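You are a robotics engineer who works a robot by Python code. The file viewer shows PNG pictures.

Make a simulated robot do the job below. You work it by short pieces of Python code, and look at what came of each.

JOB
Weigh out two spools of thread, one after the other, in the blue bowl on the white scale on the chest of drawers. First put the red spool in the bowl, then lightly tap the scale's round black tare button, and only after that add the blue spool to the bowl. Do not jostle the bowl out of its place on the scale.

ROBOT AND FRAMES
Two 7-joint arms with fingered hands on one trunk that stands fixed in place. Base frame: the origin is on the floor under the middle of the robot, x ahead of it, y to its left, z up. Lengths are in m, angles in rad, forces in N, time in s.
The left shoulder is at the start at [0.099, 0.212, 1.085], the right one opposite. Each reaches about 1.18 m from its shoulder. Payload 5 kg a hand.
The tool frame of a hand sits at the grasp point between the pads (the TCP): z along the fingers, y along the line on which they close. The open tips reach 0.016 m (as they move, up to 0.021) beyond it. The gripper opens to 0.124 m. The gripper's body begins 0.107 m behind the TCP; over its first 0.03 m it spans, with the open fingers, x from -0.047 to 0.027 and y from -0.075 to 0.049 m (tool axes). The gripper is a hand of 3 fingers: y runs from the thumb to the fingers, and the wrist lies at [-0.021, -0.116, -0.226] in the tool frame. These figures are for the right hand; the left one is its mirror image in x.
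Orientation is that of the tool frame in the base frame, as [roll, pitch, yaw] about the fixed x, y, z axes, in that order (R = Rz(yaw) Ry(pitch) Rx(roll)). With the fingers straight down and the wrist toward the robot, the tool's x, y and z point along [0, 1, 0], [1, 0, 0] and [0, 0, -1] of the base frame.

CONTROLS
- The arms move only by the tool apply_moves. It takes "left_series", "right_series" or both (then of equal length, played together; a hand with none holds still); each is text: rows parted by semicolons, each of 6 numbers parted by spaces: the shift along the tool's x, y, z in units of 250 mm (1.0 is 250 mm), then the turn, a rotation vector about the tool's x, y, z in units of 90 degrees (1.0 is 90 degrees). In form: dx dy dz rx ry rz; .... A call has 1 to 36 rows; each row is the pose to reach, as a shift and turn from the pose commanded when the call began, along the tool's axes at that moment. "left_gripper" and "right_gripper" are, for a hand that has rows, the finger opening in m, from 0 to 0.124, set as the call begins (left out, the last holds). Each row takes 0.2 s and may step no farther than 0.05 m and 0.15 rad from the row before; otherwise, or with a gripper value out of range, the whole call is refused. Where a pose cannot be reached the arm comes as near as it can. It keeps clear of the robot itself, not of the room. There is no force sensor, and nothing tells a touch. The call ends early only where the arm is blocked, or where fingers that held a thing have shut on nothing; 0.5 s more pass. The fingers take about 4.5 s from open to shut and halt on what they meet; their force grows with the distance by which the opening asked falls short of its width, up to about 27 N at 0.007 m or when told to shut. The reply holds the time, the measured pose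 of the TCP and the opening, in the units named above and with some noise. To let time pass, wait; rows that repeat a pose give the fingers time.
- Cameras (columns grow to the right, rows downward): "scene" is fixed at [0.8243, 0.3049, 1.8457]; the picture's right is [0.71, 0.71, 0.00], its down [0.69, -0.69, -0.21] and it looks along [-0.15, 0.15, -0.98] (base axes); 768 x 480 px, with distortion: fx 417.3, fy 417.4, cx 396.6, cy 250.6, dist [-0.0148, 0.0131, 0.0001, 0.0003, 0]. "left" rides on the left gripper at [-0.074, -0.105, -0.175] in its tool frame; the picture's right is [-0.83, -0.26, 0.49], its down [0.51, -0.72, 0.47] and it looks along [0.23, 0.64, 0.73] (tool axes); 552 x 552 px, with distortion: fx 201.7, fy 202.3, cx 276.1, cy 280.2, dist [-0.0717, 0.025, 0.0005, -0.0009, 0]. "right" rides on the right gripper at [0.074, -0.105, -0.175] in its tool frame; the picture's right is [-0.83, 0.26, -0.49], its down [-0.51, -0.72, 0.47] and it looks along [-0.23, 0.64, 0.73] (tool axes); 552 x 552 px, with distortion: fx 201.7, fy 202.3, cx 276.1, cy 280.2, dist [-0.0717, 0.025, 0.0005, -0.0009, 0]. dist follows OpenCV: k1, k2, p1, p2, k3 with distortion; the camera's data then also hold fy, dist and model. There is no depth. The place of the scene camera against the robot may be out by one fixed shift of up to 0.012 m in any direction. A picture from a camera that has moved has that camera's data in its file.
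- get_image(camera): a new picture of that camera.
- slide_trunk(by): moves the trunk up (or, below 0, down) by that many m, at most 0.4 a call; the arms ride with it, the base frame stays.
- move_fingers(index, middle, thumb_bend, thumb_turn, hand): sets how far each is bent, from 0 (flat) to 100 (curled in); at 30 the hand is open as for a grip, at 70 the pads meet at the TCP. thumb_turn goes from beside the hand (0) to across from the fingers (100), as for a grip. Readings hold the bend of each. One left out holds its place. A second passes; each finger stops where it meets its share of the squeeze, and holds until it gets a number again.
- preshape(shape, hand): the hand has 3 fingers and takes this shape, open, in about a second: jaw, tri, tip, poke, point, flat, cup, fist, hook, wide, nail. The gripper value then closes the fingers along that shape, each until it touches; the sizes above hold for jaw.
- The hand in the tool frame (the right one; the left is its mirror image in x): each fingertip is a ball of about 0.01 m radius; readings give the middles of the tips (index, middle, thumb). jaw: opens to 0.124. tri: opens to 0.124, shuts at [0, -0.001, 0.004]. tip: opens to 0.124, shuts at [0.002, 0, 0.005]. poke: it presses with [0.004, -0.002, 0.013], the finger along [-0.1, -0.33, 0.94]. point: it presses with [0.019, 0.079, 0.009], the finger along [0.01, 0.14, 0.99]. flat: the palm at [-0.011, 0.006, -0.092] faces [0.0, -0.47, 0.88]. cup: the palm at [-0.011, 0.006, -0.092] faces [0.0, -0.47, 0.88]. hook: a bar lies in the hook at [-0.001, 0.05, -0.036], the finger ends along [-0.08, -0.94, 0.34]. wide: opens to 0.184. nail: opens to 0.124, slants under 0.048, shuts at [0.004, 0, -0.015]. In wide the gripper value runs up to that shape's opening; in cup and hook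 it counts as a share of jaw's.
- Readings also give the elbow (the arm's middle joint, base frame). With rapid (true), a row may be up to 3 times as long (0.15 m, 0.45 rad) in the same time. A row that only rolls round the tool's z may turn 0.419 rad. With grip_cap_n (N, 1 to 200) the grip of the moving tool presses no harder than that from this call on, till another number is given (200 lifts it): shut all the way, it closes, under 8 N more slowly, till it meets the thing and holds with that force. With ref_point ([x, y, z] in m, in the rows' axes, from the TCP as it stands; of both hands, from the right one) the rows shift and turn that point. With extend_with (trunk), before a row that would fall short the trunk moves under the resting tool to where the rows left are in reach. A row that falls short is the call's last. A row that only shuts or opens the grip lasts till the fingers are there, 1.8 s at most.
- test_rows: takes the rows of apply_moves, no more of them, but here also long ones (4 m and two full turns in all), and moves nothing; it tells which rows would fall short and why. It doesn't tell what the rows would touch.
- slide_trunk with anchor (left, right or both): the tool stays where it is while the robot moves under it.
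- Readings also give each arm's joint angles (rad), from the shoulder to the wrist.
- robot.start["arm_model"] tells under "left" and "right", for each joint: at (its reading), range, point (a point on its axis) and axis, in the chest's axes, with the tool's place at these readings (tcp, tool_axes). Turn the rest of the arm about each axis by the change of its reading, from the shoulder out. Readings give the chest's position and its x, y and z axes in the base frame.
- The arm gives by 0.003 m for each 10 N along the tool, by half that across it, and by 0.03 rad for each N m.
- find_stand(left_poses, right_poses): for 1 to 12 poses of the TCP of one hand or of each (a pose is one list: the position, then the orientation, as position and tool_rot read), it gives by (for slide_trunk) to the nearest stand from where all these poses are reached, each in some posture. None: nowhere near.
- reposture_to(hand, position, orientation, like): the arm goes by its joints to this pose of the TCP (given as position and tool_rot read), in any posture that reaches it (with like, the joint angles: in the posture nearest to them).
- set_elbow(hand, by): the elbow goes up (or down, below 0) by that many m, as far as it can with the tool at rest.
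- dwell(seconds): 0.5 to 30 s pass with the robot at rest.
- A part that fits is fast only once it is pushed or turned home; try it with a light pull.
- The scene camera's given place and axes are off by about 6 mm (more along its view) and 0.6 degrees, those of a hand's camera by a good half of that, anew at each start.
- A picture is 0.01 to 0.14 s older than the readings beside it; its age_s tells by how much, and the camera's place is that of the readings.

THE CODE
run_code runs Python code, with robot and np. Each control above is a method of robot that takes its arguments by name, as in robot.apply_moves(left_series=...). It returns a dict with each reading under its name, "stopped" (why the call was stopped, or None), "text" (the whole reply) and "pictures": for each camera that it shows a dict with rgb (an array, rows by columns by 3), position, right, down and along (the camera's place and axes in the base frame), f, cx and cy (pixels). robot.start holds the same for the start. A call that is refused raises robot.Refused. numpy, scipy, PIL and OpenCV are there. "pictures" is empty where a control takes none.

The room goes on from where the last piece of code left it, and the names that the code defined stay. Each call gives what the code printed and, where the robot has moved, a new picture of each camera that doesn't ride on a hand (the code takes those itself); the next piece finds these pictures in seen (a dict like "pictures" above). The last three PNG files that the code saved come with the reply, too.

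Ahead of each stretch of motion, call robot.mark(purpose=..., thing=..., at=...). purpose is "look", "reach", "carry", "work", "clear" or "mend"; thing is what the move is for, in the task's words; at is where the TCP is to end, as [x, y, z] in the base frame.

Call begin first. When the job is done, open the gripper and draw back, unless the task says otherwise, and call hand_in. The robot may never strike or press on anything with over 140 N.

Request:
begin()

```text
The code runs in /workdir/runs/start0.
clock: 0.0
left_position: [0.5193, 0.6655, 1.1294]
left_tool_rot: [3.142, 0.0, 1.572]
left_finger_gap: 0.1237
left_shape: jaw
left_bend: [30.0, 30.0, 30.0, 97.0]
left_fingertips: [[-0.0092, 0.0704, 0.0039], [0.0164, 0.0702, 0.0056], [0.0, -0.0721, 0.002]]
left_joint angles: [0.52, 1.377, 0.956, 1.812, 1.478, -1.787, 0.084]
left_elbow: [0.115, 0.6865, 1.0213]
right_position: [0.8551, 0.1088, 1.129]
right_tool_rot: [3.141, 0.0, 1.571]
right_finger_gap: 0.1237
right_shape: jaw
right_bend: [30.0, 30.0, 30.0, 97.0]
right_fingertips: [[0.009, 0.0699, 0.0037], [-0.0162, 0.0723, 0.0045], [-0.0006, -0.0723, 0.0017]]
right_joint angles: [2.51, 0.246, -1.436, 1.381, -1.902, 1.557, -2.026]
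right_elbow: [0.549, -0.2937, 1.232]
trunk travel left (down, up): [-0.274, 0.29]
chest position: [0.0829, 0.0004, 1.0963]
chest axes: [[0.8068, 0.0002, -0.5908], [-0.0002, 1.0, 0.0], [0.5908, 0.0001, 0.8068]]
at 0 s; pictures: scene
```

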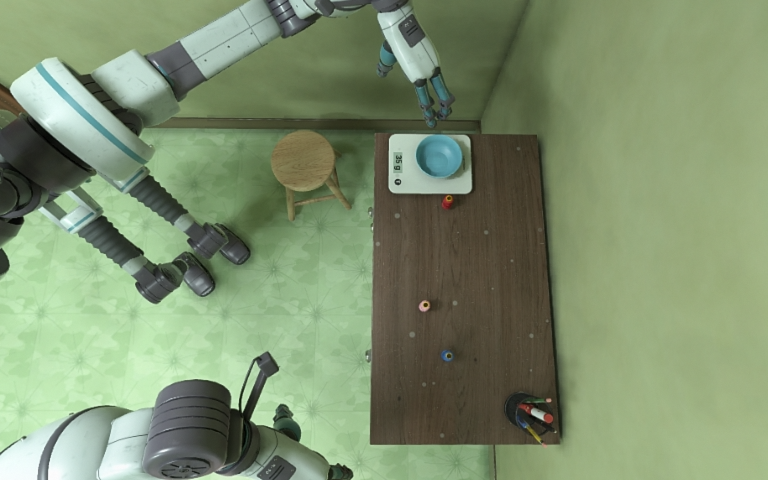

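```python
import cv2, json
from PIL import Image
print(robot.start.keys())
for k,v in robot.start.items():
    if k not in ('pictures',): print(k, v)
sc=robot.start['pictures']['scene']
print({k:v for k,v in sc.items() if k!='rgb'})
im=sc['rgb']
Image.fromarray(im[110:240,360:500]).resize((1120,1040),Image.BICUBIC).save('a.png')
L=robot.get_image(camera='left'); Rr=robot.get_image(camera='right')
print(L['text'])
Image.fromarray(L['pictures']['left']['rgb']).resize((1104,1104),Image.BICUBIC).save('l.png')
Image.fromarray(Rr['pictures']['right']['rgb']).resize((1104,1104),Image.BICUBIC).save('r.png')
print({k:v for k,v in L['pictures']['left'].items() if k!='rgb'})
print({k:v for k,v in Rr['pictures']['right'].items() if k!='rgb'})
```

```text
dict_keys(['stopped', 'text', 'clock', 'left_position', 'left_tool_rot', 'left_finger_gap', 'left_shape', 'left_bend', 'left_fingertips', 'left_joint angles', 'left_elbow', 'right_position', 'right_tool_rot', 'right_finger_gap', 'right_shape', 'right_bend', 'right_fingertips', 'right_joint angles', 'right_elbow', 'trunk travel left (down, up)', 'chest position', 'chest axes', 'pictures', 'arm_model'])
stopped None
text clock: 0.0
left_position: [0.5193, 0.6655, 1.1294]
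left_tool_rot: [3.142, 0.0, 1.572]
left_finger_gap: 0.1237
left_shape: jaw
left_bend: [30.0, 30.0, 30.0, 97.0]
left_fingertips: [[-0.0092, 0.0704, 0.0039], [0.0164, 0.0702, 0.0056], [0.0, -0.0721, 0.002]]
left_joint angles: [0.52, 1.377, 0.956, 1.812, 1.478, -1.787, 0.084]
left_elbow: [0.115, 0.6865, 1.0213]
right_position: [0.8551, 0.1088, 1.129]
right_tool_rot: [3.141, 0.0, 1.571]
right_finger_gap: 0.1237
right_shape: jaw
right_bend: [30.0, 30.0, 30.0, 97.0]
right_fingertips: [[0.009, 0.0699, 0.0037], [-0.0162, 0.0723, 0.0045], [-0.0006, -0.0723, 0.0017]]
right_joint angles: [2.51, 0.246, -1.436, 1.381, -1.902, 1.557, -2.026]
right_elbow: [0.549, -0.2937, 1.232]
trunk travel left (down, up): [-0.274, 0.29]
chest position: [0.0829, 0.0004, 1.0963]
chest axes: [[0.8068, 0.0002, -0.5908], [-0.0002, 1.0, 0.0], [0.5908, 0.0001, 0.8068]]
clock 0.0
left_position [0.5193, 0.6655, 1.1294]
left_tool_rot [3.142, 0.0, 1.572]
left_finger_gap 0.1237
left_shape jaw
left_bend [30.0, 30.0, 30.0, 97.0]
left_fingertips [[-0.0092, 0.0704, 0.0039], [0.0164, 0.0702, 0.0056], [0.0, -0.0721, 0.002]]
left_joint angles [0.52, 1.377, 0.956, 1.812, 1.478, -1.787, 0.084]
left_elbow [0.115, 0.6865, 1.0213]
right_position [0.8551, 0.1088, 1.129]
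right_tool_rot [3.141, 0.0, 1.571]
right_finger_gap 0.1237
right_shape jaw
right_bend [30.0, 30.0, 30.0, 97.0]
right_fingertips [[0.009, 0.0699, 0.0037], [-0.0162, 0.0723, 0.0045], [-0.0006, -0.0723, 0.0017]]
right_joint angles [2.51, 0.246, -1.436, 1.381, -1.902, 1.557, -2.026]
right_elbow [0.549, -0.2937, 1.232]
trunk travel left (down, up) [-0.274, 0.29]
chest position [0.0829, 0.0004, 1.0963]
chest axes [[0.8068, 0.0002, -0.5908], [-0.0002, 1.0, 0.0], [0.5908, 0.0001, 0.8068]]
arm_model {'left': {'at': [0.52081, 1.37776, 0.95696, 1.81113, 1.4776, -1.78809, 0.08343], 'range': [[-1.15192, 2.96706], [-0.40143, 2.56563], [-2.56563, 2.56563], [0.03491, 2.51327], [-2.86234, 2.86234], [-2.00713, 2.00713], [-3.00197, 3.00197]], 'point': [[0.02, 0.1279, 0.0], [0.02, 0.2117, 0.0], [0.0337, 0.3526, -0.0239], [0.0693, 0.6869, -0.0443], [0.084, 0.711, 0.0987], [0.1065, 0.6865, 0.3972], [0.1591, 0.6866, 0.3813]], 'axis': [[0.0, -1.0, 0.0], [0.8674, 0.0, 0.4976], [-0.0955, -0.9814, 0.1664], [0.9904, -0.1105, -0.0835], [-0.0748, 0.0813, -0.9939], [-0.0239, -0.9965, -0.0797], [-0.9574, -0.0001, 0.2889]], 'slides': [False, False, False, False, False, False, False], 'tcp': [0.3331, 0.6652, 0.2836], 'tool_axes': [[-0.0001, 1.0, 0.0], [0.8069, 0.0001, 0.5907], [0.5907, 0.0001, -0.8069]]}, 'right': {'at': [2.51066, 0.24592, -1.43588, 1.38021, -1.90189, 1.55614, -2.02703], 'range': [[-1.15192, 2.96706], [-0.40143, 2.56563], [-2.56563, 2.56563], [0.03491, 2.51327], [-2.86234, 2.86234], [-2.00713, 2.00713], [-3.00197, 3.00197]], 'point': [[0.02, -0.128, 0.0], [0.02, -0.2117, 0.0], [0.1021, -0.2467, 0.1124], [0.2949, -0.2937, 0.3845], [0.3349, -0.182, 0.4693], [0.3773, 0.0875, 0.5947], [0.43, 0.0875, 0.5788]], 'axis': [[0.0, -1.0, 0.0], [0.8075, 0.0, -0.5899], [0.5722, -0.2435, 0.7832], [-0.8194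, -0.1305, 0.5581], [0.1414, 0.8976, 0.4176], [-0.2588, 0.4407, -0.8595], [0.9575, -0.0003, -0.2885]], 'slides': [False, False, False, False, False, False, False], 'tcp': [0.604, 0.1088, 0.4812], 'tool_axes': [[0.0003, 1.0, 0.0], [0.8066, -0.0002, 0.5911], [0.5911, -0.0002, -0.8066]]}}
{'position': array([0.8243, 0.3049, 1.8457]), 'right': array([0.7083, 0.7059, 0.    ]), 'down': array([ 0.6901, -0.6924, -0.2107]), 'along': array([-0.1488,  0.1493, -0.9775]), 'f': 417.3, 'cx': 396.6, 'cy': 250.6, 'fy': 417.4, 'dist': array([-0.0148,  0.0131,  0.0001,  0.0003,  0.    ]), 'model': 'radial', 'age_s': 0.047}
taken
{'position': array([0.4147, 0.5901, 1.3032]), 'right': array([-0.2591, -0.8305, -0.4933]), 'down': array([-0.7223,  0.5056, -0.4719]), 'along': array([ 0.6412,  0.2341, -0.7308]), 'f': 201.7, 'cx': 276.1, 'cy': 280.2, 'fy': 202.3, 'dist': array([-0.0717,  0.025 ,  0.0005, -0.0009,  0.    ]), 'model': 'radial', 'age_s': 0.045}
{'position': array([0.7486, 0.1816, 1.3044]), 'right': array([ 0.262 , -0.831 ,  0.4906]), 'down': array([-0.7225, -0.506 , -0.4713]), 'along': array([ 0.6398, -0.231 , -0.733 ]), 'f': 201.7, 'cx': 276.1, 'cy': 280.2, 'fy': 202.3, 'dist': array([-0.0717,  0.025 ,  0.0005, -0.0009,  0.    ]), 'model': 'radial', 'age_s': 0.029}
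at 0 s; pictures: a.png, l.png, r.png
```

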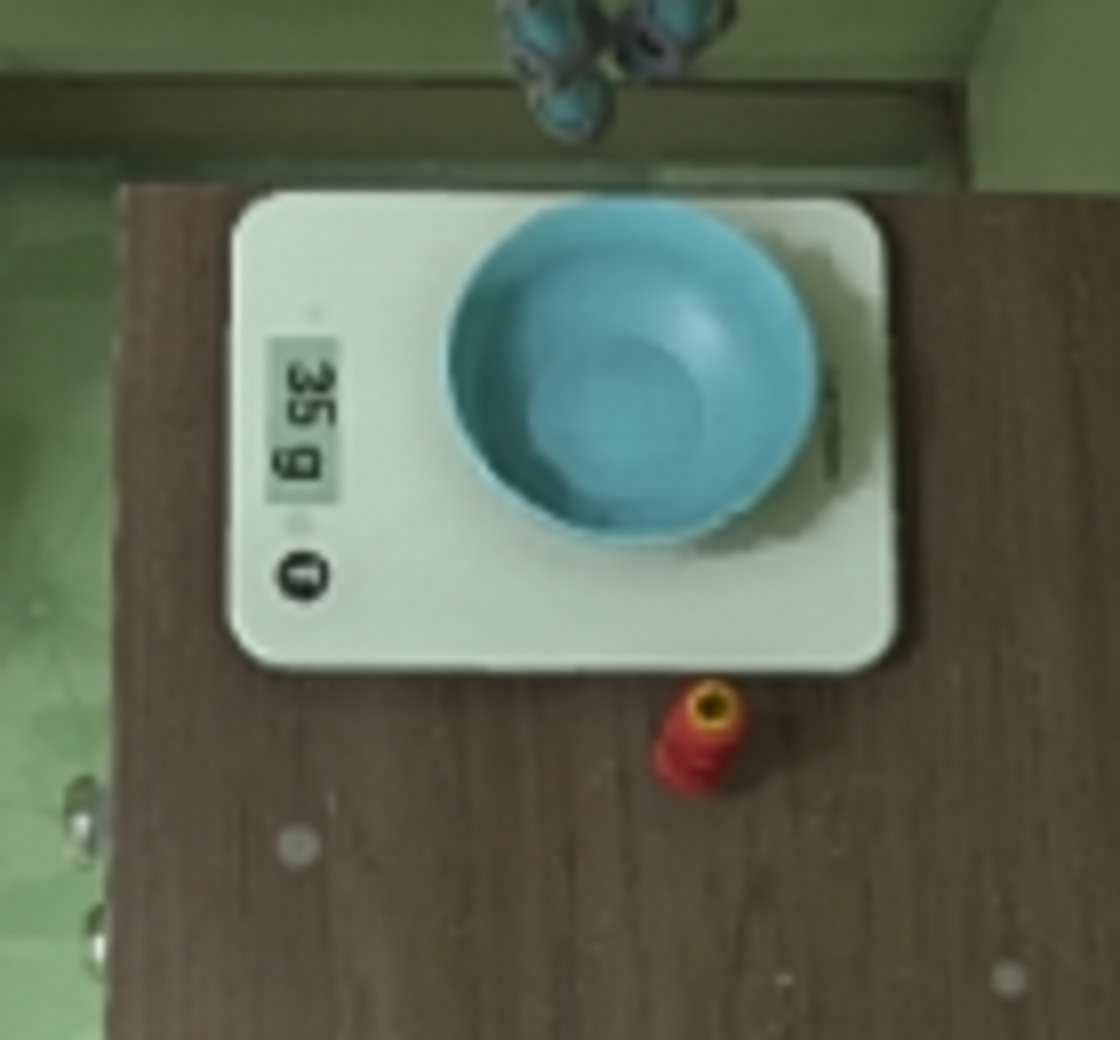

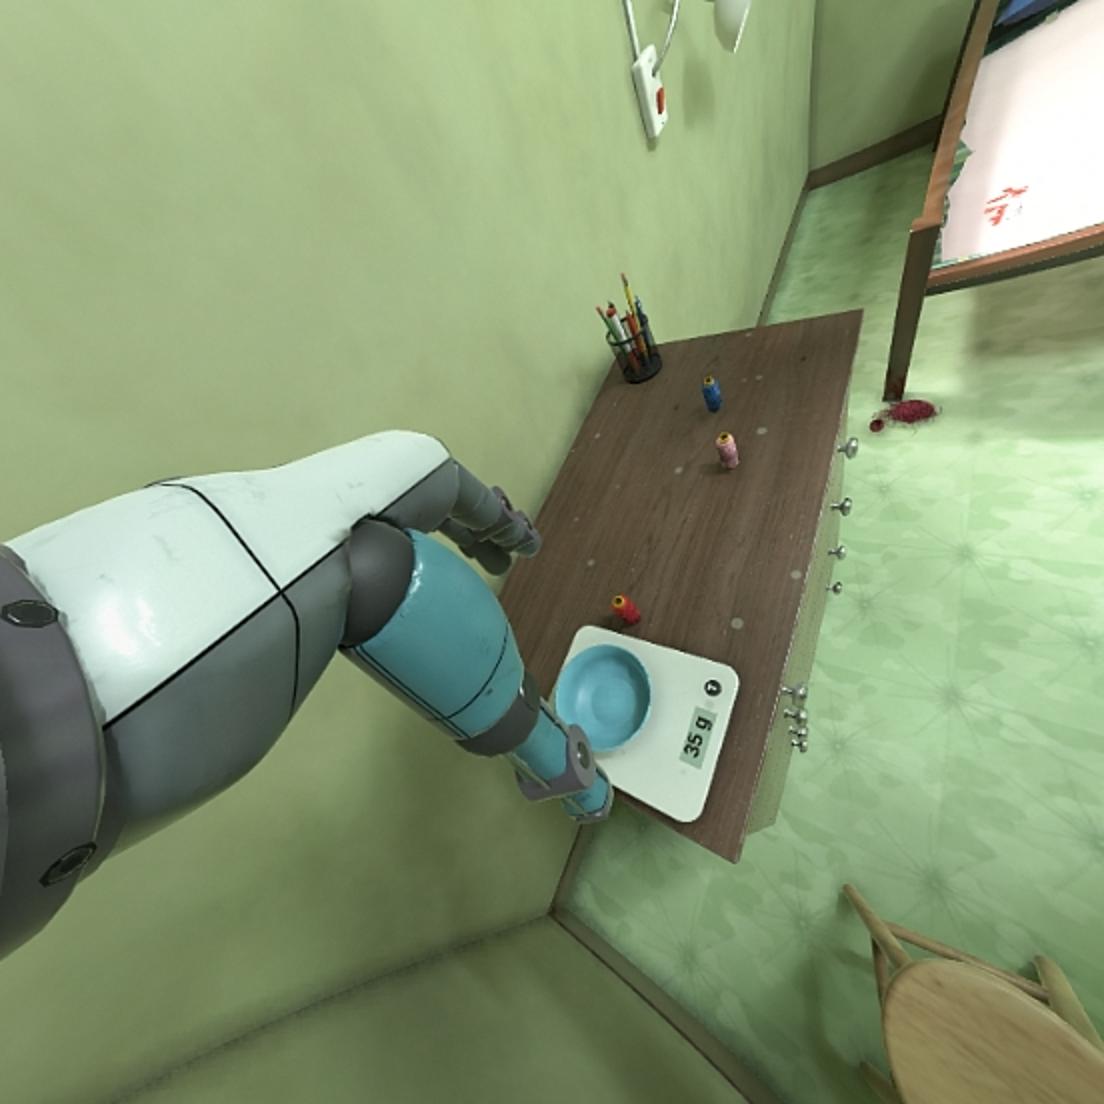

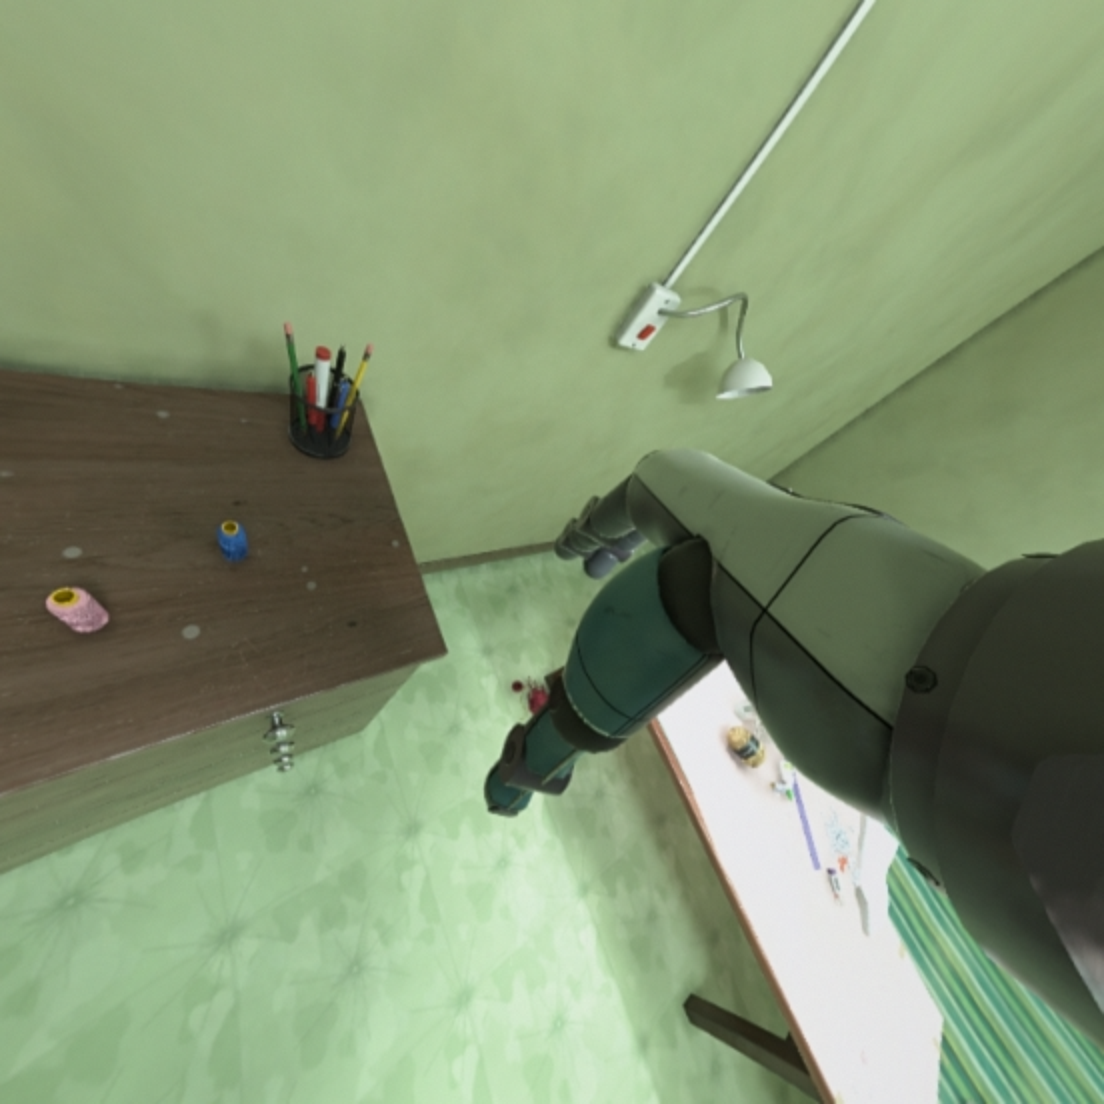

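```python
from scipy.spatial.transform import Rotation as Rot
from PIL import ImageDraw
P0={'scene':sc,'left':L['pictures']['left'],'right':Rr['pictures']['right']}
def Kof(c): return np.array([[c['f'],0,c['cx']],[0,c.get('fy',c['f']),c['cy']],[0,0,1.]])
def Rof(c):
    M=np.stack([c['right'],c['down'],c['along']],1)
    u,s,vt=np.linalg.svd(M); return u@vt
def ray(c,uv):
    n=cv2.undistortPointsIter(np.array([[uv]],float),Kof(c),np.array(c['dist'],float),None,None,(3,100,1e-9))[0,0]
    d=Rof(c)@np.array([n[0],n[1],1.]); return np.array(c['position'],float),d/np.linalg.norm(d)
def proj(c,p):
    p=np.atleast_2d(np.array(p,float)); q=(p-np.array(c['position']))@Rof(c)
    uv,_=cv2.projectPoints(q,np.zeros(3),np.zeros(3),Kof(c),np.array(c['dist'],float)); return uv[:,0]
def onz(c,uv,z):
    o,d=ray(c,uv); return o+d*(z-o[2])/d[2]
def tri(obs):
    A=np.zeros((3,3));b=np.zeros(3);rs=[]
    for c,uv in obs:
        o,d=ray(c,uv);M=np.eye(3)-np.outer(d,d);A+=M;b+=M@o;rs.append((M,o))
    p=np.linalg.solve(A,b);return p,[round(float(np.linalg.norm(M@(p-o))),4) for M,o in rs]
def crop(c,x0,y0,x1,y1,s,name=None,pts=None,grid=10):
    im=Image.fromarray(c['rgb'][y0:y1,x0:x1]).resize(((x1-x0)*s,(y1-y0)*s),Image.BICUBIC)
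    d=ImageDraw.Draw(im)
    for x in range(-(-x0//grid)*grid,x1,grid):
        X=(x-x0+.5)*s; d.line([X,0,X,8],fill='yellow'); d.text((X+2,8),str(x),fill='yellow')
    for y in range(-(-y0//grid)*grid,y1,grid):
        Y=(y-y0+.5)*s; d.line([0,Y,8,Y],fill='yellow'); d.text((10,Y-5),str(y),fill='yellow')
    if pts is not None:
        for u,v in pts:
            X=(u-x0+.5)*s;Y=(v-y0+.5)*s; d.ellipse([X-1.5,Y-1.5,X+1.5,Y+1.5],fill='magenta')
    if name: im.save(name)
    return im
crop(P0['left'],260,270,420,440,7,'a.png')
crop(P0['left'],290,125,445,260,7,'b.png')
crop(P0['scene'],360,280,570,450,5,'c.png')
```

```text
at 0 s; pictures: a.png, b.png, c.png
```

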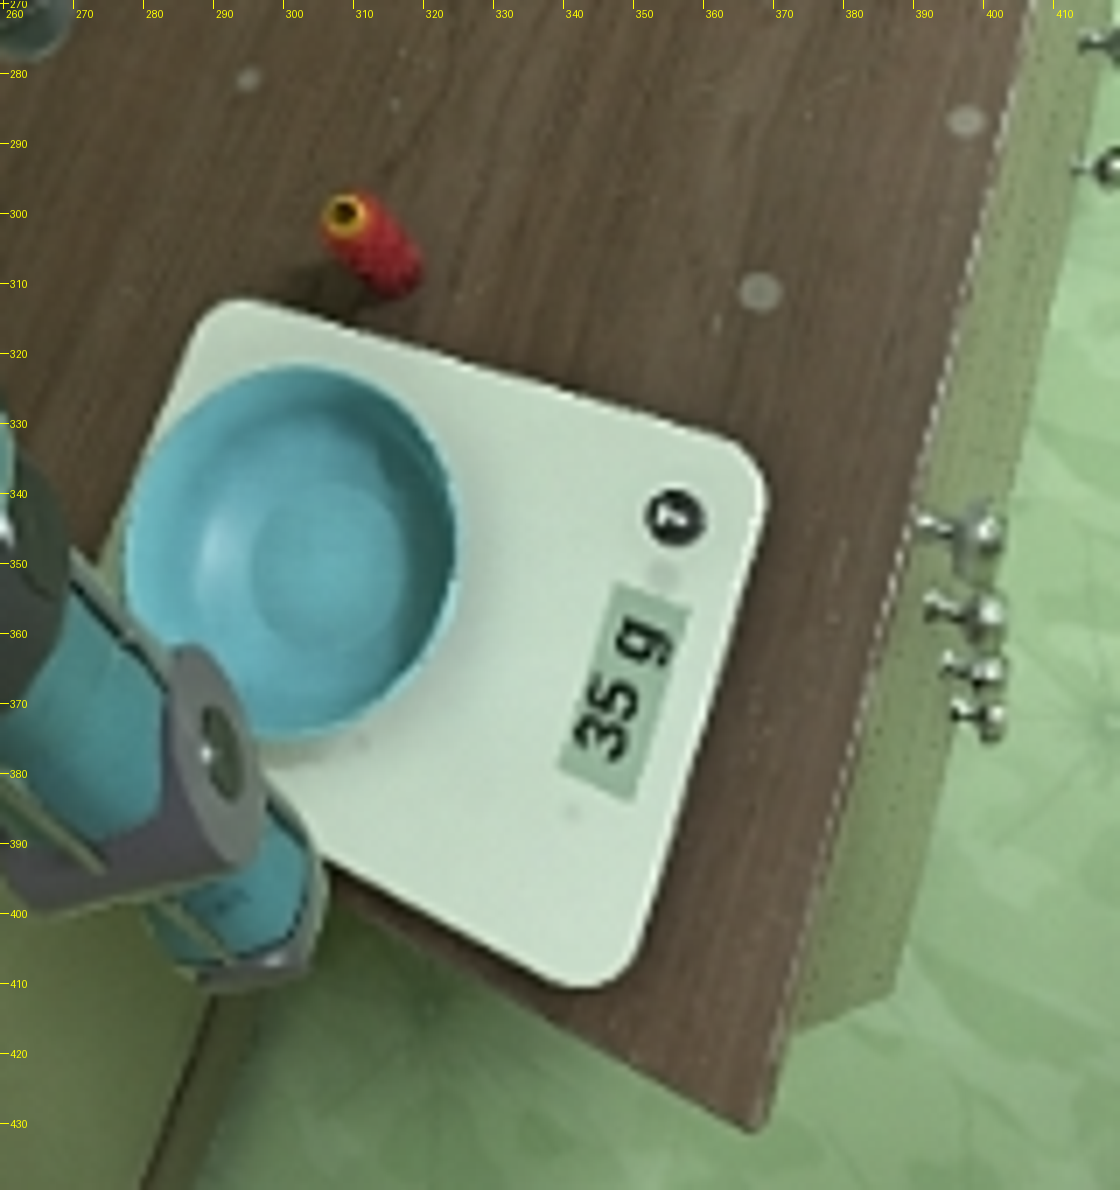

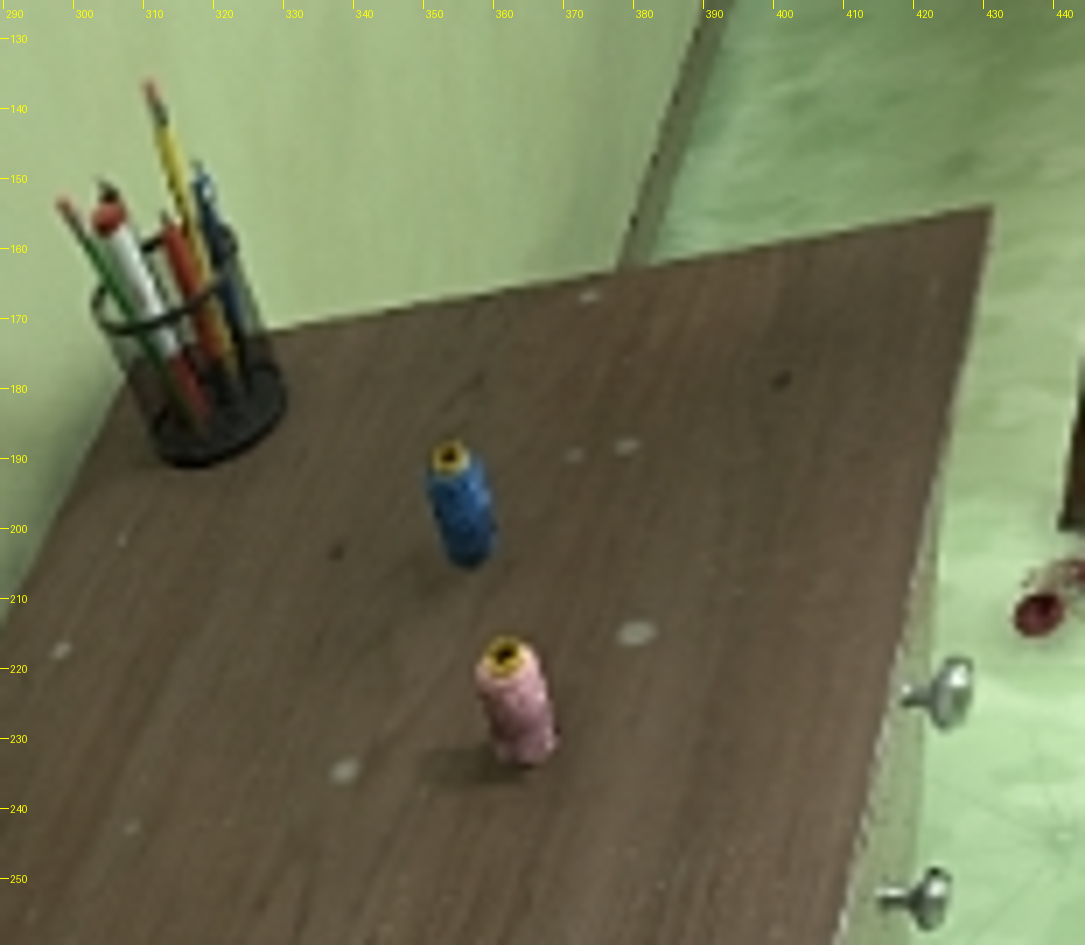

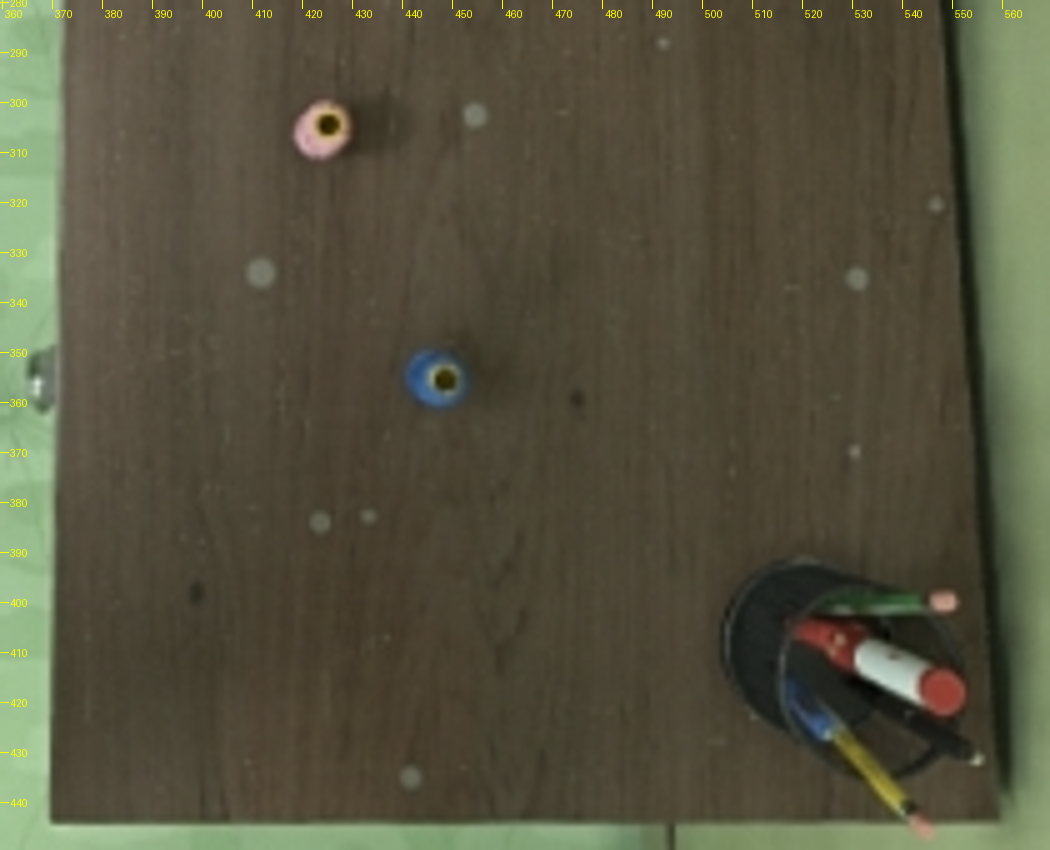

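```python
crop(P0['right'],0,180,230,345,5,'a.png')
crop(P0['scene'],365,125,550,295,6,'b.png')
```

```text
at 0 s; pictures: a.png, b.png
```

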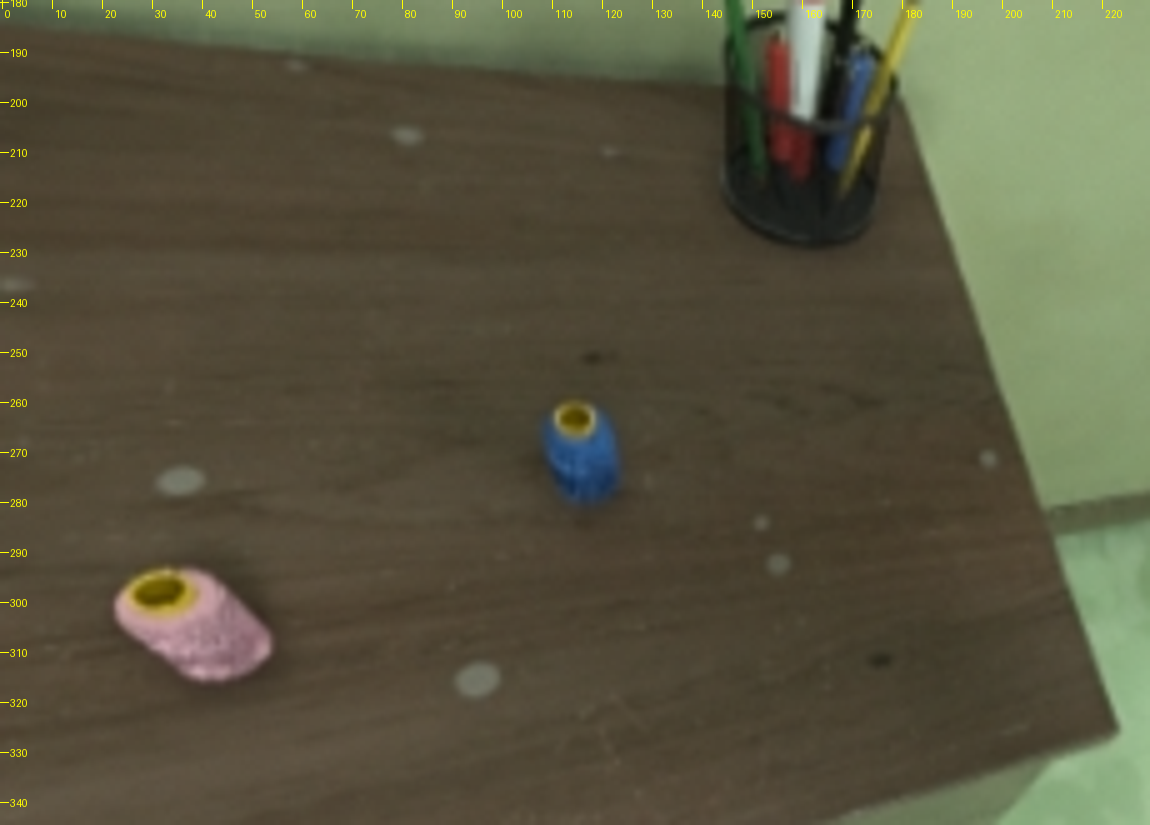

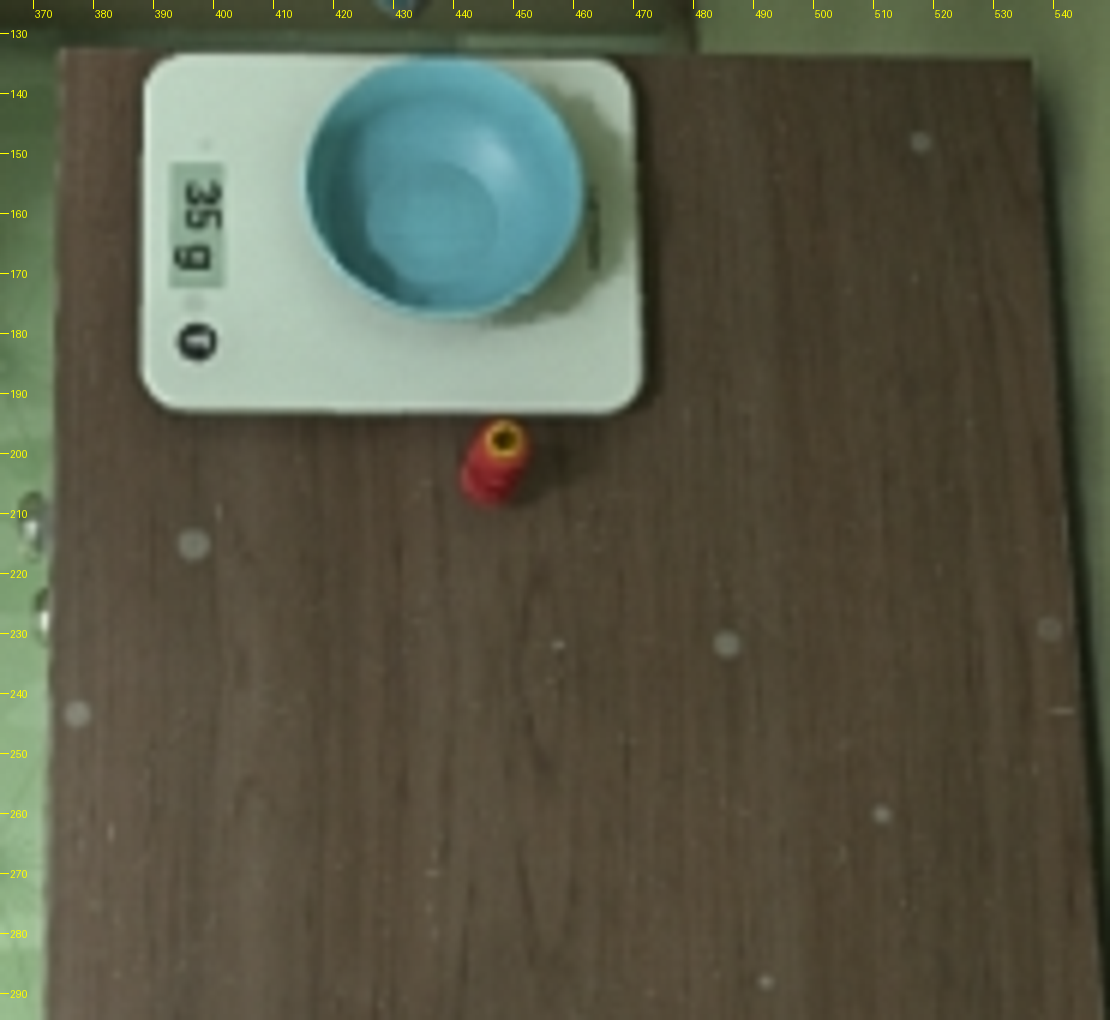

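```python
def cv_(x0,y0,s,d): return {k:(x0+v[0]/s-.5,y0+v[1]/s-.5) for k,v in d.items()}
oS={**cv_(365,125,6,dict(btn=(197,342),red=(505,439),A=(193,545),B=(77,714),C=(727,644),D=(767,982),FL=(58,48),d1=(170,162),d2=(225,163),d3=(225,288),d4=(170,287))),
    **cv_(360,280,5,dict(pink=(328,124),blue=(445,379),E=(475,115),F=(261,273),G=(320,522),H=(369,516),I=(197,593),J=(577,398),K=(411,777),L=(857,279),FR=(50,823)))}
oL={**cv_(260,270,7,dict(btn=(675,518),red=(345,213),A=(760,291),B=(964,121),C=(248,79),FL=(760,1137),d1=(633,803),d2=(555,767),d3=(616,582),d4=(692,606))),
    **cv_(290,125,7,dict(blue=(449,456),pink=(505,655),E=(344,770),F=(636,633),G=(627,446),H=(574,456),I=(782,380),J=(337,552),K=(589,296),L=(61,650),D=(131,827),FR=(992,205)))}
oR=cv_(0,180,5,dict(blue=(574,418),pink=(159,591),E=(180,481),F=(477,679),G=(778,564),H=(761,523),I=(880,660),J=(592,357),K=(988,458),L=(407,135),FR=(1120,733),D=(12,285)))
views=[('scene',P0['scene'],oS),('left',P0['left'],oL),('right',P0['right'],oR)]
for k in oS:
    p,e=tri([(c,o[k]) for n,c,o in views if k in o]); print(k,p.round(4),e)
from scipy.optimize import least_squares
flat=set('A B C D E F G H I J K L FL FR'.split())
def adj(c,x):
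    R0=Rof(c); R=R0@Rot.from_rotvec(x[3:]).as_matrix()
    d=dict(c); d['position']=np.array(c['position'])+R0@x[:3]; d['right'],d['down'],d['along']=R.T; return d
def BA(views):
    keys=sorted({k for n,c,o in views for k in o if sum(k in oo for _,_,oo in views)>1})
    X0=np.array([tri([(c,o[k]) for n,c,o in views if k in o])[0] for k in keys])
    names=['scene','left','right']
    sig={'scene':np.array([.007,.007,.01,.008,.008,.008]),'left':np.array([.0025,.0025,.003,.004,.004,.004])}; sig['right']=sig['left']
    nv=len(views)
    def un(x): return {n:x[6*i:6*i+6] for i,n in enumerate(names)},x[18],x[19:19+6*nv].reshape(-1,6),dict(zip(keys,x[19+6*nv:].reshape(-1,3)))
    def res(x):
        E,z,V,X=un(x); r=[E[n]/sig[n] for n in names]
        r.append((V/np.array([.0004]*3+[.001]*3)).ravel())
        for (n,c,o),v in zip(views,V):
            ks=[k for k in o if k in X]
            r.append(((proj(adj(c,E[n]+v),[X[k] for k in ks])-np.array([o[k] for k in ks]))/.35).ravel())
        r.append(np.array([(X[k][2]-z)/.0005 for k in keys if k in flat]))
        return np.concatenate(r)
    s=least_squares(res,np.r_[np.zeros(18),np.mean([X0[i,2] for i,k in enumerate(keys) if k in flat]),np.zeros(6*nv),X0.ravel()],loss='soft_l1',f_scale=2,x_scale=.01)
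    cov=np.linalg.inv(s.jac.T@s.jac); sd=un(np.sqrt(np.diag(cov)))
    E,z,V,X=un(s.x); print('cost',s.cost,len(s.fun),'z',z,sd[1])
    for n in names: print(n,E[n].round(4))
    for k in keys:
        if k not in flat or k in('FL','FR'): print(k,X[k].round(4),sd[3][k].round(4))
    return E,z,X
E,zt,X=BA(views)
```

```text
btn [0.5451 0.6046 0.8252] [0.0131, 0.0131]
red [0.6751 0.6515 0.8727] [0.0134, 0.0134]
A [0.6055 0.5428 0.8056] [0.0137, 0.0137]
B [0.6249 0.4543 0.8042] [0.014, 0.014]
C [0.7961 0.6743 0.8126] [0.0153, 0.0153]
D [0.9093 0.5794 0.8093] [0.0161, 0.0164, 0.0019]
FL [0.392  0.6671 0.7989] [0.012, 0.012]
d1 [0.4768 0.6552 0.8266] [0.0126, 0.0126]
d2 [0.4943 0.6716 0.8286] [0.0127, 0.0127]
d3 [0.5356 0.6306 0.8259] [0.0128, 0.0128]
d4 [0.5191 0.6133 0.8266] [0.0125, 0.0125]
pink [0.8208 0.4234 0.8693] [0.0152, 0.0133, 0.0029]
blue [0.9378 0.379  0.872 ] [0.0159, 0.0146, 0.0017]
E [0.8682 0.486  0.8094] [0.0162, 0.0154, 0.0023]
F [0.8479 0.3562 0.8096] [0.0167, 0.014, 0.0033]
G [0.9487 0.2942 0.8111] [0.0175, 0.0148, 0.0029]
H [0.963  0.3125 0.8106] [0.0173, 0.015, 0.0026]
I [0.9302 0.2301 0.8117] [0.0176, 0.0141, 0.0037]
J [0.9953 0.4223 0.8122] [0.0169, 0.0158, 0.0017]
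K [1.0567 0.244  0.8129] [0.0185, 0.0156, 0.0031]
L [1.0531 0.5613 0.8107] [0.0172, 0.0174, 0.0013]
FR [0.9545 0.1114 0.8099] [0.0191, 0.0146, 0.0048]
cost 12.039012519058168 162 z 0.8043082521915497 0.005354452071770716
scene [ 0.0075  0.0028 -0.0015  0.01    0.0123 -0.012 ]
left [ 0.0019  0.0012  0.0027 -0.0012  0.0093  0.0004]
right [ 0.001  -0.0009 -0.0042  0.0001 -0.002   0.0009]
FL [0.3949 0.6732 0.8042] [0.003  0.0033 0.0054]
FR [0.9582 0.1167 0.8041] [0.0044 0.0034 0.0054]
blue [0.9418 0.3865 0.8661] [0.004  0.0024 0.0049]
btn [0.5472 0.6125 0.8237] [0.0026 0.0029 0.0056]
d1 [0.4787 0.663  0.8249] [0.0027 0.0032 0.0059]
d2 [0.496  0.6801 0.825 ] [0.0026 0.0033 0.0059]
d3 [0.5376 0.6386 0.8235] [0.0026 0.003  0.0056]
d4 [0.5211 0.6209 0.8257] [0.0026 0.0029 0.0056]
pink [0.8227 0.431  0.8651] [0.0033 0.0023 0.0048]
red [0.6785 0.6607 0.8667] [0.0028 0.0031 0.005 ]
at 0 s; pictures: none, as the robot has not moved
```

```python
CS=adj(P0['scene'],E['scene']);CL=adj(P0['left'],E['left']);CR=adj(P0['right'],E['right'])
v=(X['FR']-X['FL']);v[2]=0;v/=np.linalg.norm(v);u=np.array([-v[1],v[0],0]);O=X['FL'].copy();O[2]=0
print(u,v)
def uv(p): p=np.array(p)-O; return np.array([p@u,p@v,p[2]]).round(4)
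for k in('red','blue','pink','btn'):print(k,uv(X[k]))
print('back edge',uv(onz(CS,(536.5,134.5),zt)),uv(onz(CS,(559,444),zt)))
print('left wall floor',uv(onz(CS,(250,128),0)),uv(onz(CS,(470,130),0)))
print('scale',[uv(onz(CS,p,.824)) for p in[(388,160),(471,165),(420,133.5),(420,193)]])
print('L tcp',uv(robot.start['left_position']),'elbow',uv(robot.start['left_elbow']),'sh',uv([.099,.212,1.085]),'R tcp',uv(robot.start['right_position']))
rimS=cv_(365,125,6,dict(enumerate([(305,178),(444,56),(584,190),(448,320),(345,92),(545,97),(545,280),(345,277)])))
rimL=cv_(260,270,7,dict(enumerate([(305,363),(461,535),(290,743),(124,555),(180,422),(420,418),(410,680)])))
def fitcirc(obs,x0):
    def r(x): return [np.linalg.norm(onz(c,p,x[2])[:2]-x[:2])-x[3] for c,ps in obs for p in ps]
    s=least_squares(r,x0);return s.x,np.abs(s.fun).max()
b,e=fitcirc([(CS,rimS.values()),(CL,rimL.values())],[.58,.71,.87,.058]);print('rim',b,e,uv(b[:3]))
botS=cv_(365,125,6,dict(enumerate([(498,220),(435,160),(366,222),(432,283)])))
botL=cv_(260,270,7,dict(enumerate([(250,570),(330,483),(405,560),(325,648)])))
b2,e=fitcirc([(CS,botS.values()),(CL,botL.values())],[.58,.71,.83,.028]);print('bot',b2,e,uv(b2[:3]))
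def Rtool(r): return Rot.from_euler('xyz',r).as_matrix()
def tips(s,h): return np.array(s[h+'_position'])+np.array(s[h+'_fingertips'])@Rtool(s[h+'_tool_rot']).T
tl=tips(robot.start,'left');tr=tips(robot.start,'right')
crop(CS,360,20,480,140,8,'a.png',proj(CS,tl))
crop(CS,240,380,370,480,8,'b.png',proj(CS,tr))
crop(CL,200,220,340,430,5,'c.png',proj(CL,tl))
print(proj(P0['scene'],tl),proj(CS,tl))
```

```text
[0.70273597 0.71145074 0.        ] [ 0.71145074 -0.70273597  0.        ]
red [0.1904 0.2106 0.8667]
blue [0.1804 0.5906 0.8661]
pink [0.1284 0.4746 0.8651]
btn [0.0639 0.1511 0.8237]
back edge [0.447  0.0025 0.8043] [0.4423 0.7935 0.8043]
left wall floor [-0.6379 -0.4558  0.    ] [ 0.4307 -0.4542  0.    ]
scale [array([0.0388, 0.091 , 0.824 ]), array([0.2583, 0.1034, 0.824 ]), array([0.1244, 0.0134, 0.824 ]), array([0.1224, 0.1828, 0.824 ])]
L tcp [0.082  0.0939 1.1294] elbow [-0.1872 -0.2084  1.0213] sh [-0.536   0.1136  1.085 ] R tcp [-0.0781  0.7241  1.129 ]
rim [0.58178784 0.72456902 0.86587239 0.05991139] 0.0010384879165420899 [0.1679 0.0969 0.8659]
bot [0.58127671 0.72307866 0.8324573  0.02851438] 0.0008960880736573404 [0.1665 0.0976 0.8325]
[[439.76433509 117.12947434]
 [448.82004252 108.91701773]
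 [390.16214927  66.81277414]] [[432.04753376 121.04453923]
 [441.15472692 113.06066188]
 [383.45217171  70.43416673]]
at 0 s; pictures: a.png, b.png, c.png
```

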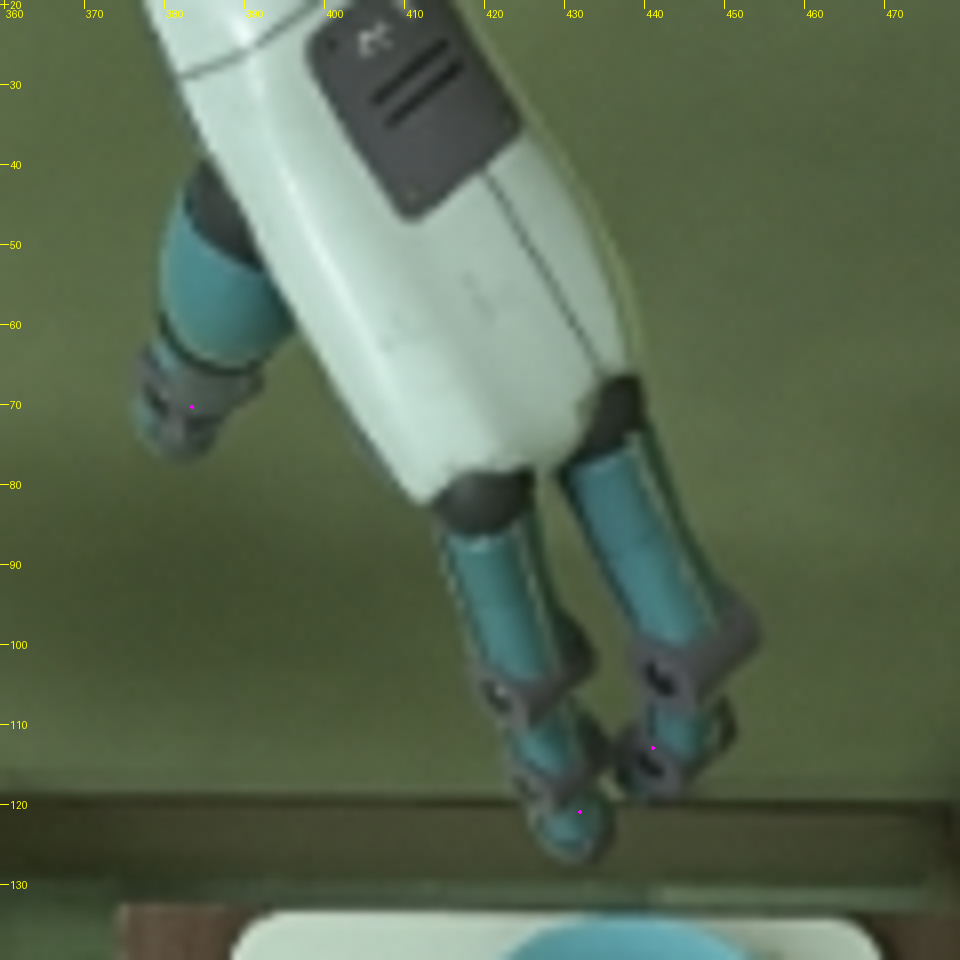

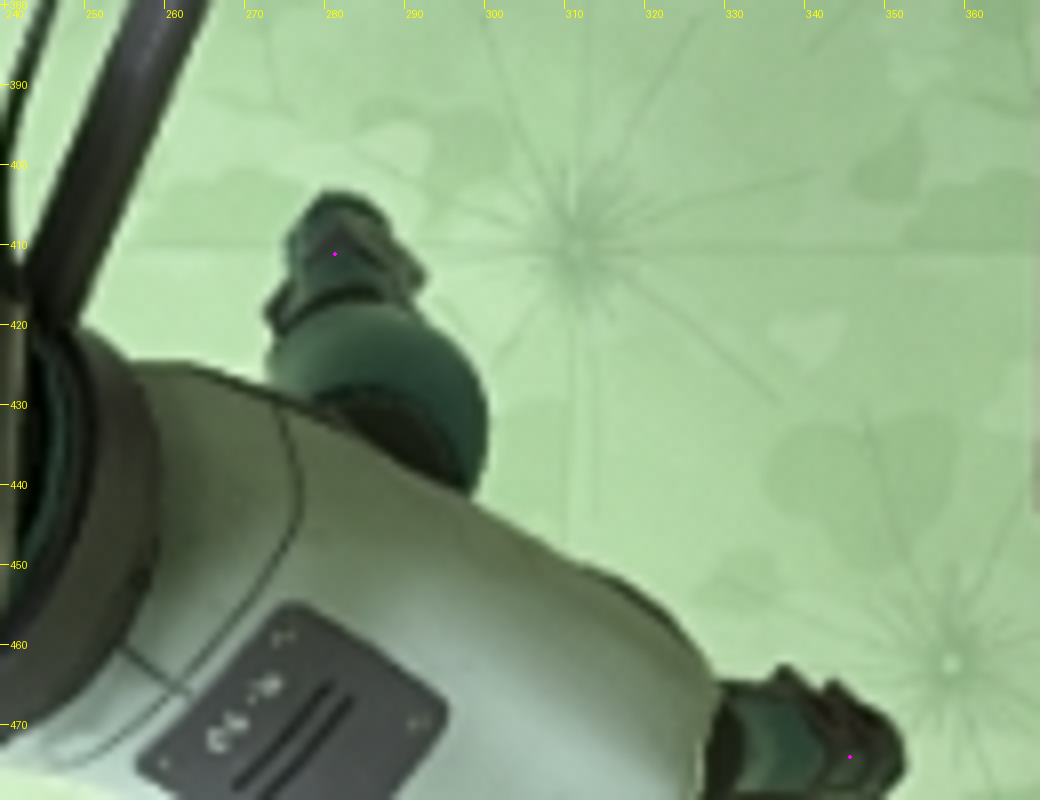

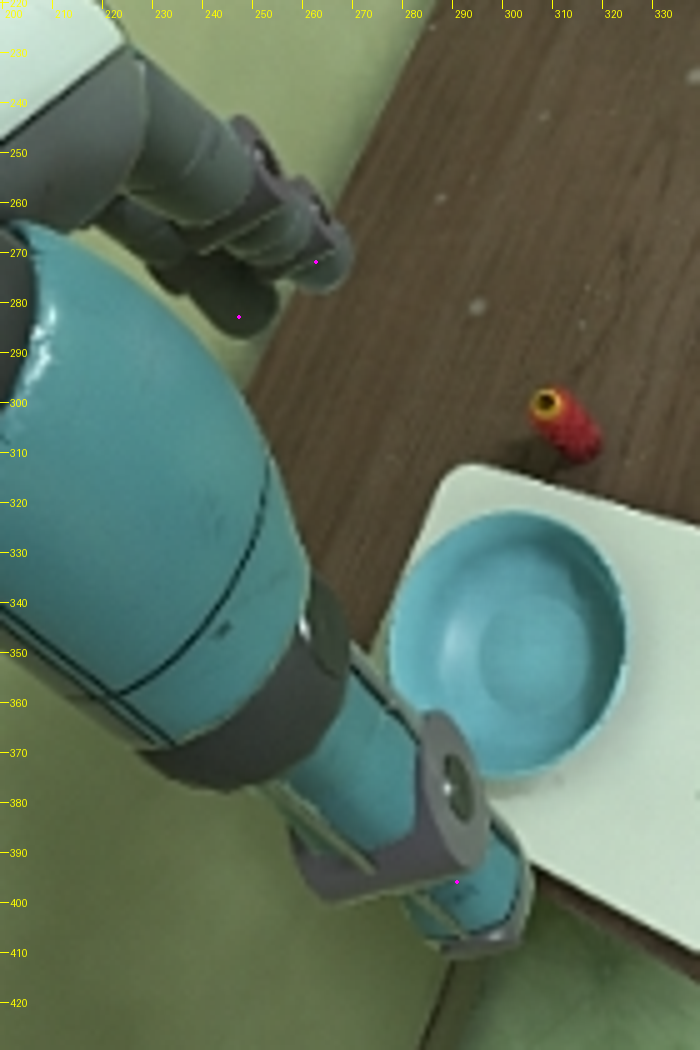

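```python
from scipy.interpolate import BSpline
def Ry(deg): return Rtool([np.pi,0,np.radians(deg)])
cmd={'p':np.array(robot.start['left_position']),'R':Ry(90)}
def rows(poses,base=None):
    b=base or cmd; out=[]
    for p,R in poses:
        d=b['R'].T@(np.array(p)-b['p'])/.25; r=Rot.from_matrix(b['R'].T@R).as_rotvec()/(np.pi/2)
        out.append(' '.join('%.5f'%x for x in np.r_[d,r]))
    return '; '.join(out)
def path(ctrl,R1,n,rot_end=1.,rot_start=0.,base=None):
    b=base or cmd
    C=np.array([b['p']]+[np.array(c,float) for c in ctrl]);k=min(2,len(C)-1)
    t=np.r_[[0]*k,np.linspace(0,1,len(C)-k+1),[1]*k];Q=BSpline(t,C,k)(np.linspace(0,1,600))
    S=np.r_[0,np.cumsum(np.linalg.norm(np.diff(Q,axis=0),axis=1))];S/=max(S[-1],1e-9)
    rv=Rot.from_matrix(b['R'].T@R1).as_rotvec();out=[]
    for i in range(1,n+1):
        s=.5-.5*np.cos(np.pi*i/n)
        p=np.array([np.interp(s,S,Q[:,j]) for j in range(3)])
        a=np.clip((s-rot_start)/(rot_end-rot_start),0,1)
        out.append((p,b['R']@Rot.from_rotvec(rv*a).as_matrix()))
    return out
def show(r):
    print('stopped',r['stopped'],'t',r['clock'],{k[5:]:r[k] for k in r if k.startswith('left_')},'cmd',cmd['p'].round(4),'chest',r.get('chest position'))
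def go(poses,**kw):
    global last
    last=robot.apply_moves(left_series=rows(poses),**kw)
    cmd['p'],cmd['R']=np.array(poses[-1][0]),poses[-1][1]
    show(last)
    if last['stopped']: print(last['text'])
    return last
offs=np.array([.003,.002,0])
pre=X['red']-Ry(135)@offs;pre[2]=.92
pp=path([pre+[0,0,.09],pre],Ry(135),11)
print(robot.test_rows(left_series=rows(pp))['text'])
bw=np.array([b2[0],b2[1],0])
Z=lambda p,z:np.array([p[0],p[1],z])
T=pp+[(Z(pre,.848),Ry(135)),(Z(pre,.94),Ry(135)),(Z(bw,.94),Ry(135)),(Z(bw,.876),Ry(135)),(Z(bw,.94),Ry(135)),(Z(X['btn'],.92),Ry(135)),(Z(X['btn'],.835),Ry(135)),(Z(X['btn'],.94),Ry(135)),(Z(X['blue'],.94),Ry(105)),(Z(X['blue'],.848),Ry(105)),(Z(X['blue'],.96),Ry(105)),(Z(bw,.96),Ry(135))]
t=robot.test_rows(left_series=rows(T));print(t)
```

```text
every row is in reach
left fingertips at the last pose, as now bent (base frame): [[0.736, 0.701, 0.916], [0.718, 0.718, 0.915], [0.628, 0.606, 0.918]]
{'stopped': None, 'text': 'every row is in reach\nleft fingertips at the last pose, as now bent (base frame): [[0.638, 0.767, 0.956], [0.62, 0.784, 0.955], [0.53, 0.672, 0.958]]', 'every row is in reach': '', 'left fingertips at the last pose, as now bent (base frame)': [[0.638, 0.767, 0.956], [0.62, 0.784, 0.955], [0.53, 0.672, 0.958]], 'pictures': {}}
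at 0 s; pictures: scene
```

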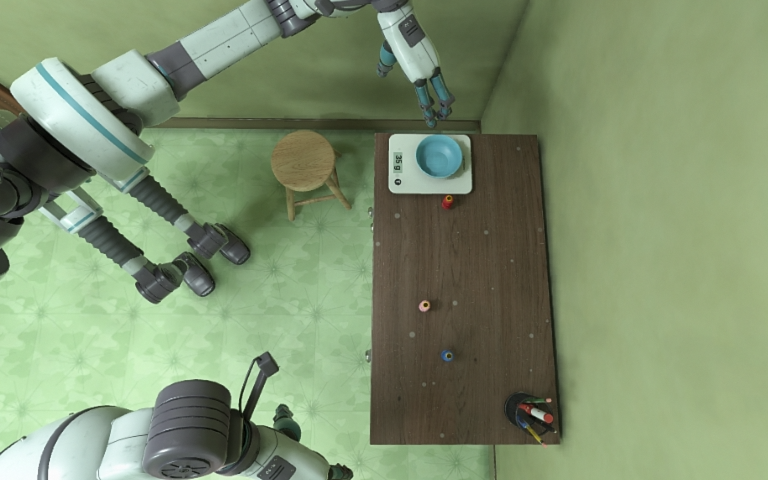

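```python
robot.mark(purpose='reach',thing='red spool',at=Z(pre,.848).tolist())
go(pp,left_gripper=.062)
L1=robot.get_image(camera='left')['pictures']['left'];S1=robot.get_image(camera='scene')['pictures']['scene'];st1=last
c=adj(L1,E['left'])
crop(c,0,0,552,552,2,'a.png',proj(c,list(X.values())),grid=50)
crop(c,220,260,380,420,7,'b.png',np.r_[proj(c,list(X.values())),proj(c,tips(last,'left'))])
print({k:proj(c,p)[0].round(1).tolist() for k,p in X.items()})
```

```text
stopped None t 2.7 {'position': [0.6803, 0.6566, 0.9198], 'tool_rot': [3.141, -0.001, 2.357], 'finger_gap': 0.0604, 'shape': 'jaw', 'bend': [50.0, 50.0, 52.0, 100.0], 'fingertips': [[-0.0082, 0.0407, 0.0052], [0.0148, 0.041, 0.0055], [0.0007, -0.0411, 0.0033]], 'joint angles': [0.218, 1.656, 0.473, 1.833, 1.08, -1.318, 1.152], 'elbow': [0.1522, 0.6896, 1.1244]} cmd [0.6792 0.6571 0.92  ] chest [0.083, 0.0002, 1.0963]
{'A': [369.4, 442.4], 'B': [492.0, 490.5], 'C': [319.3, 272.6], 'D': [394.4, 222.1], 'E': [467.3, 246.3], 'F': [759.2, 271.3], 'FL': [205.8, 585.6], 'FR': [1536425.6, -166164.6], 'G': [1385.9, 59.8], 'H': [1050.5, 95.2], 'I': [7225.7, -596.7], 'J': [549.7, 165.2], 'K': [2709.0, -541.0], 'L': [420.8, 160.4], 'blue': [791.1, 96.1], 'btn': [293.9, 468.8], 'd1': [235.7, 503.3], 'd2': [233.1, 475.5], 'd3': [272.6, 462.0], 'd4': [277.8, 490.1], 'pink': [599.8, 252.5], 'red': [287.4, 334.7]}
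at 3 s; pictures: scene, a.png, b.png
```

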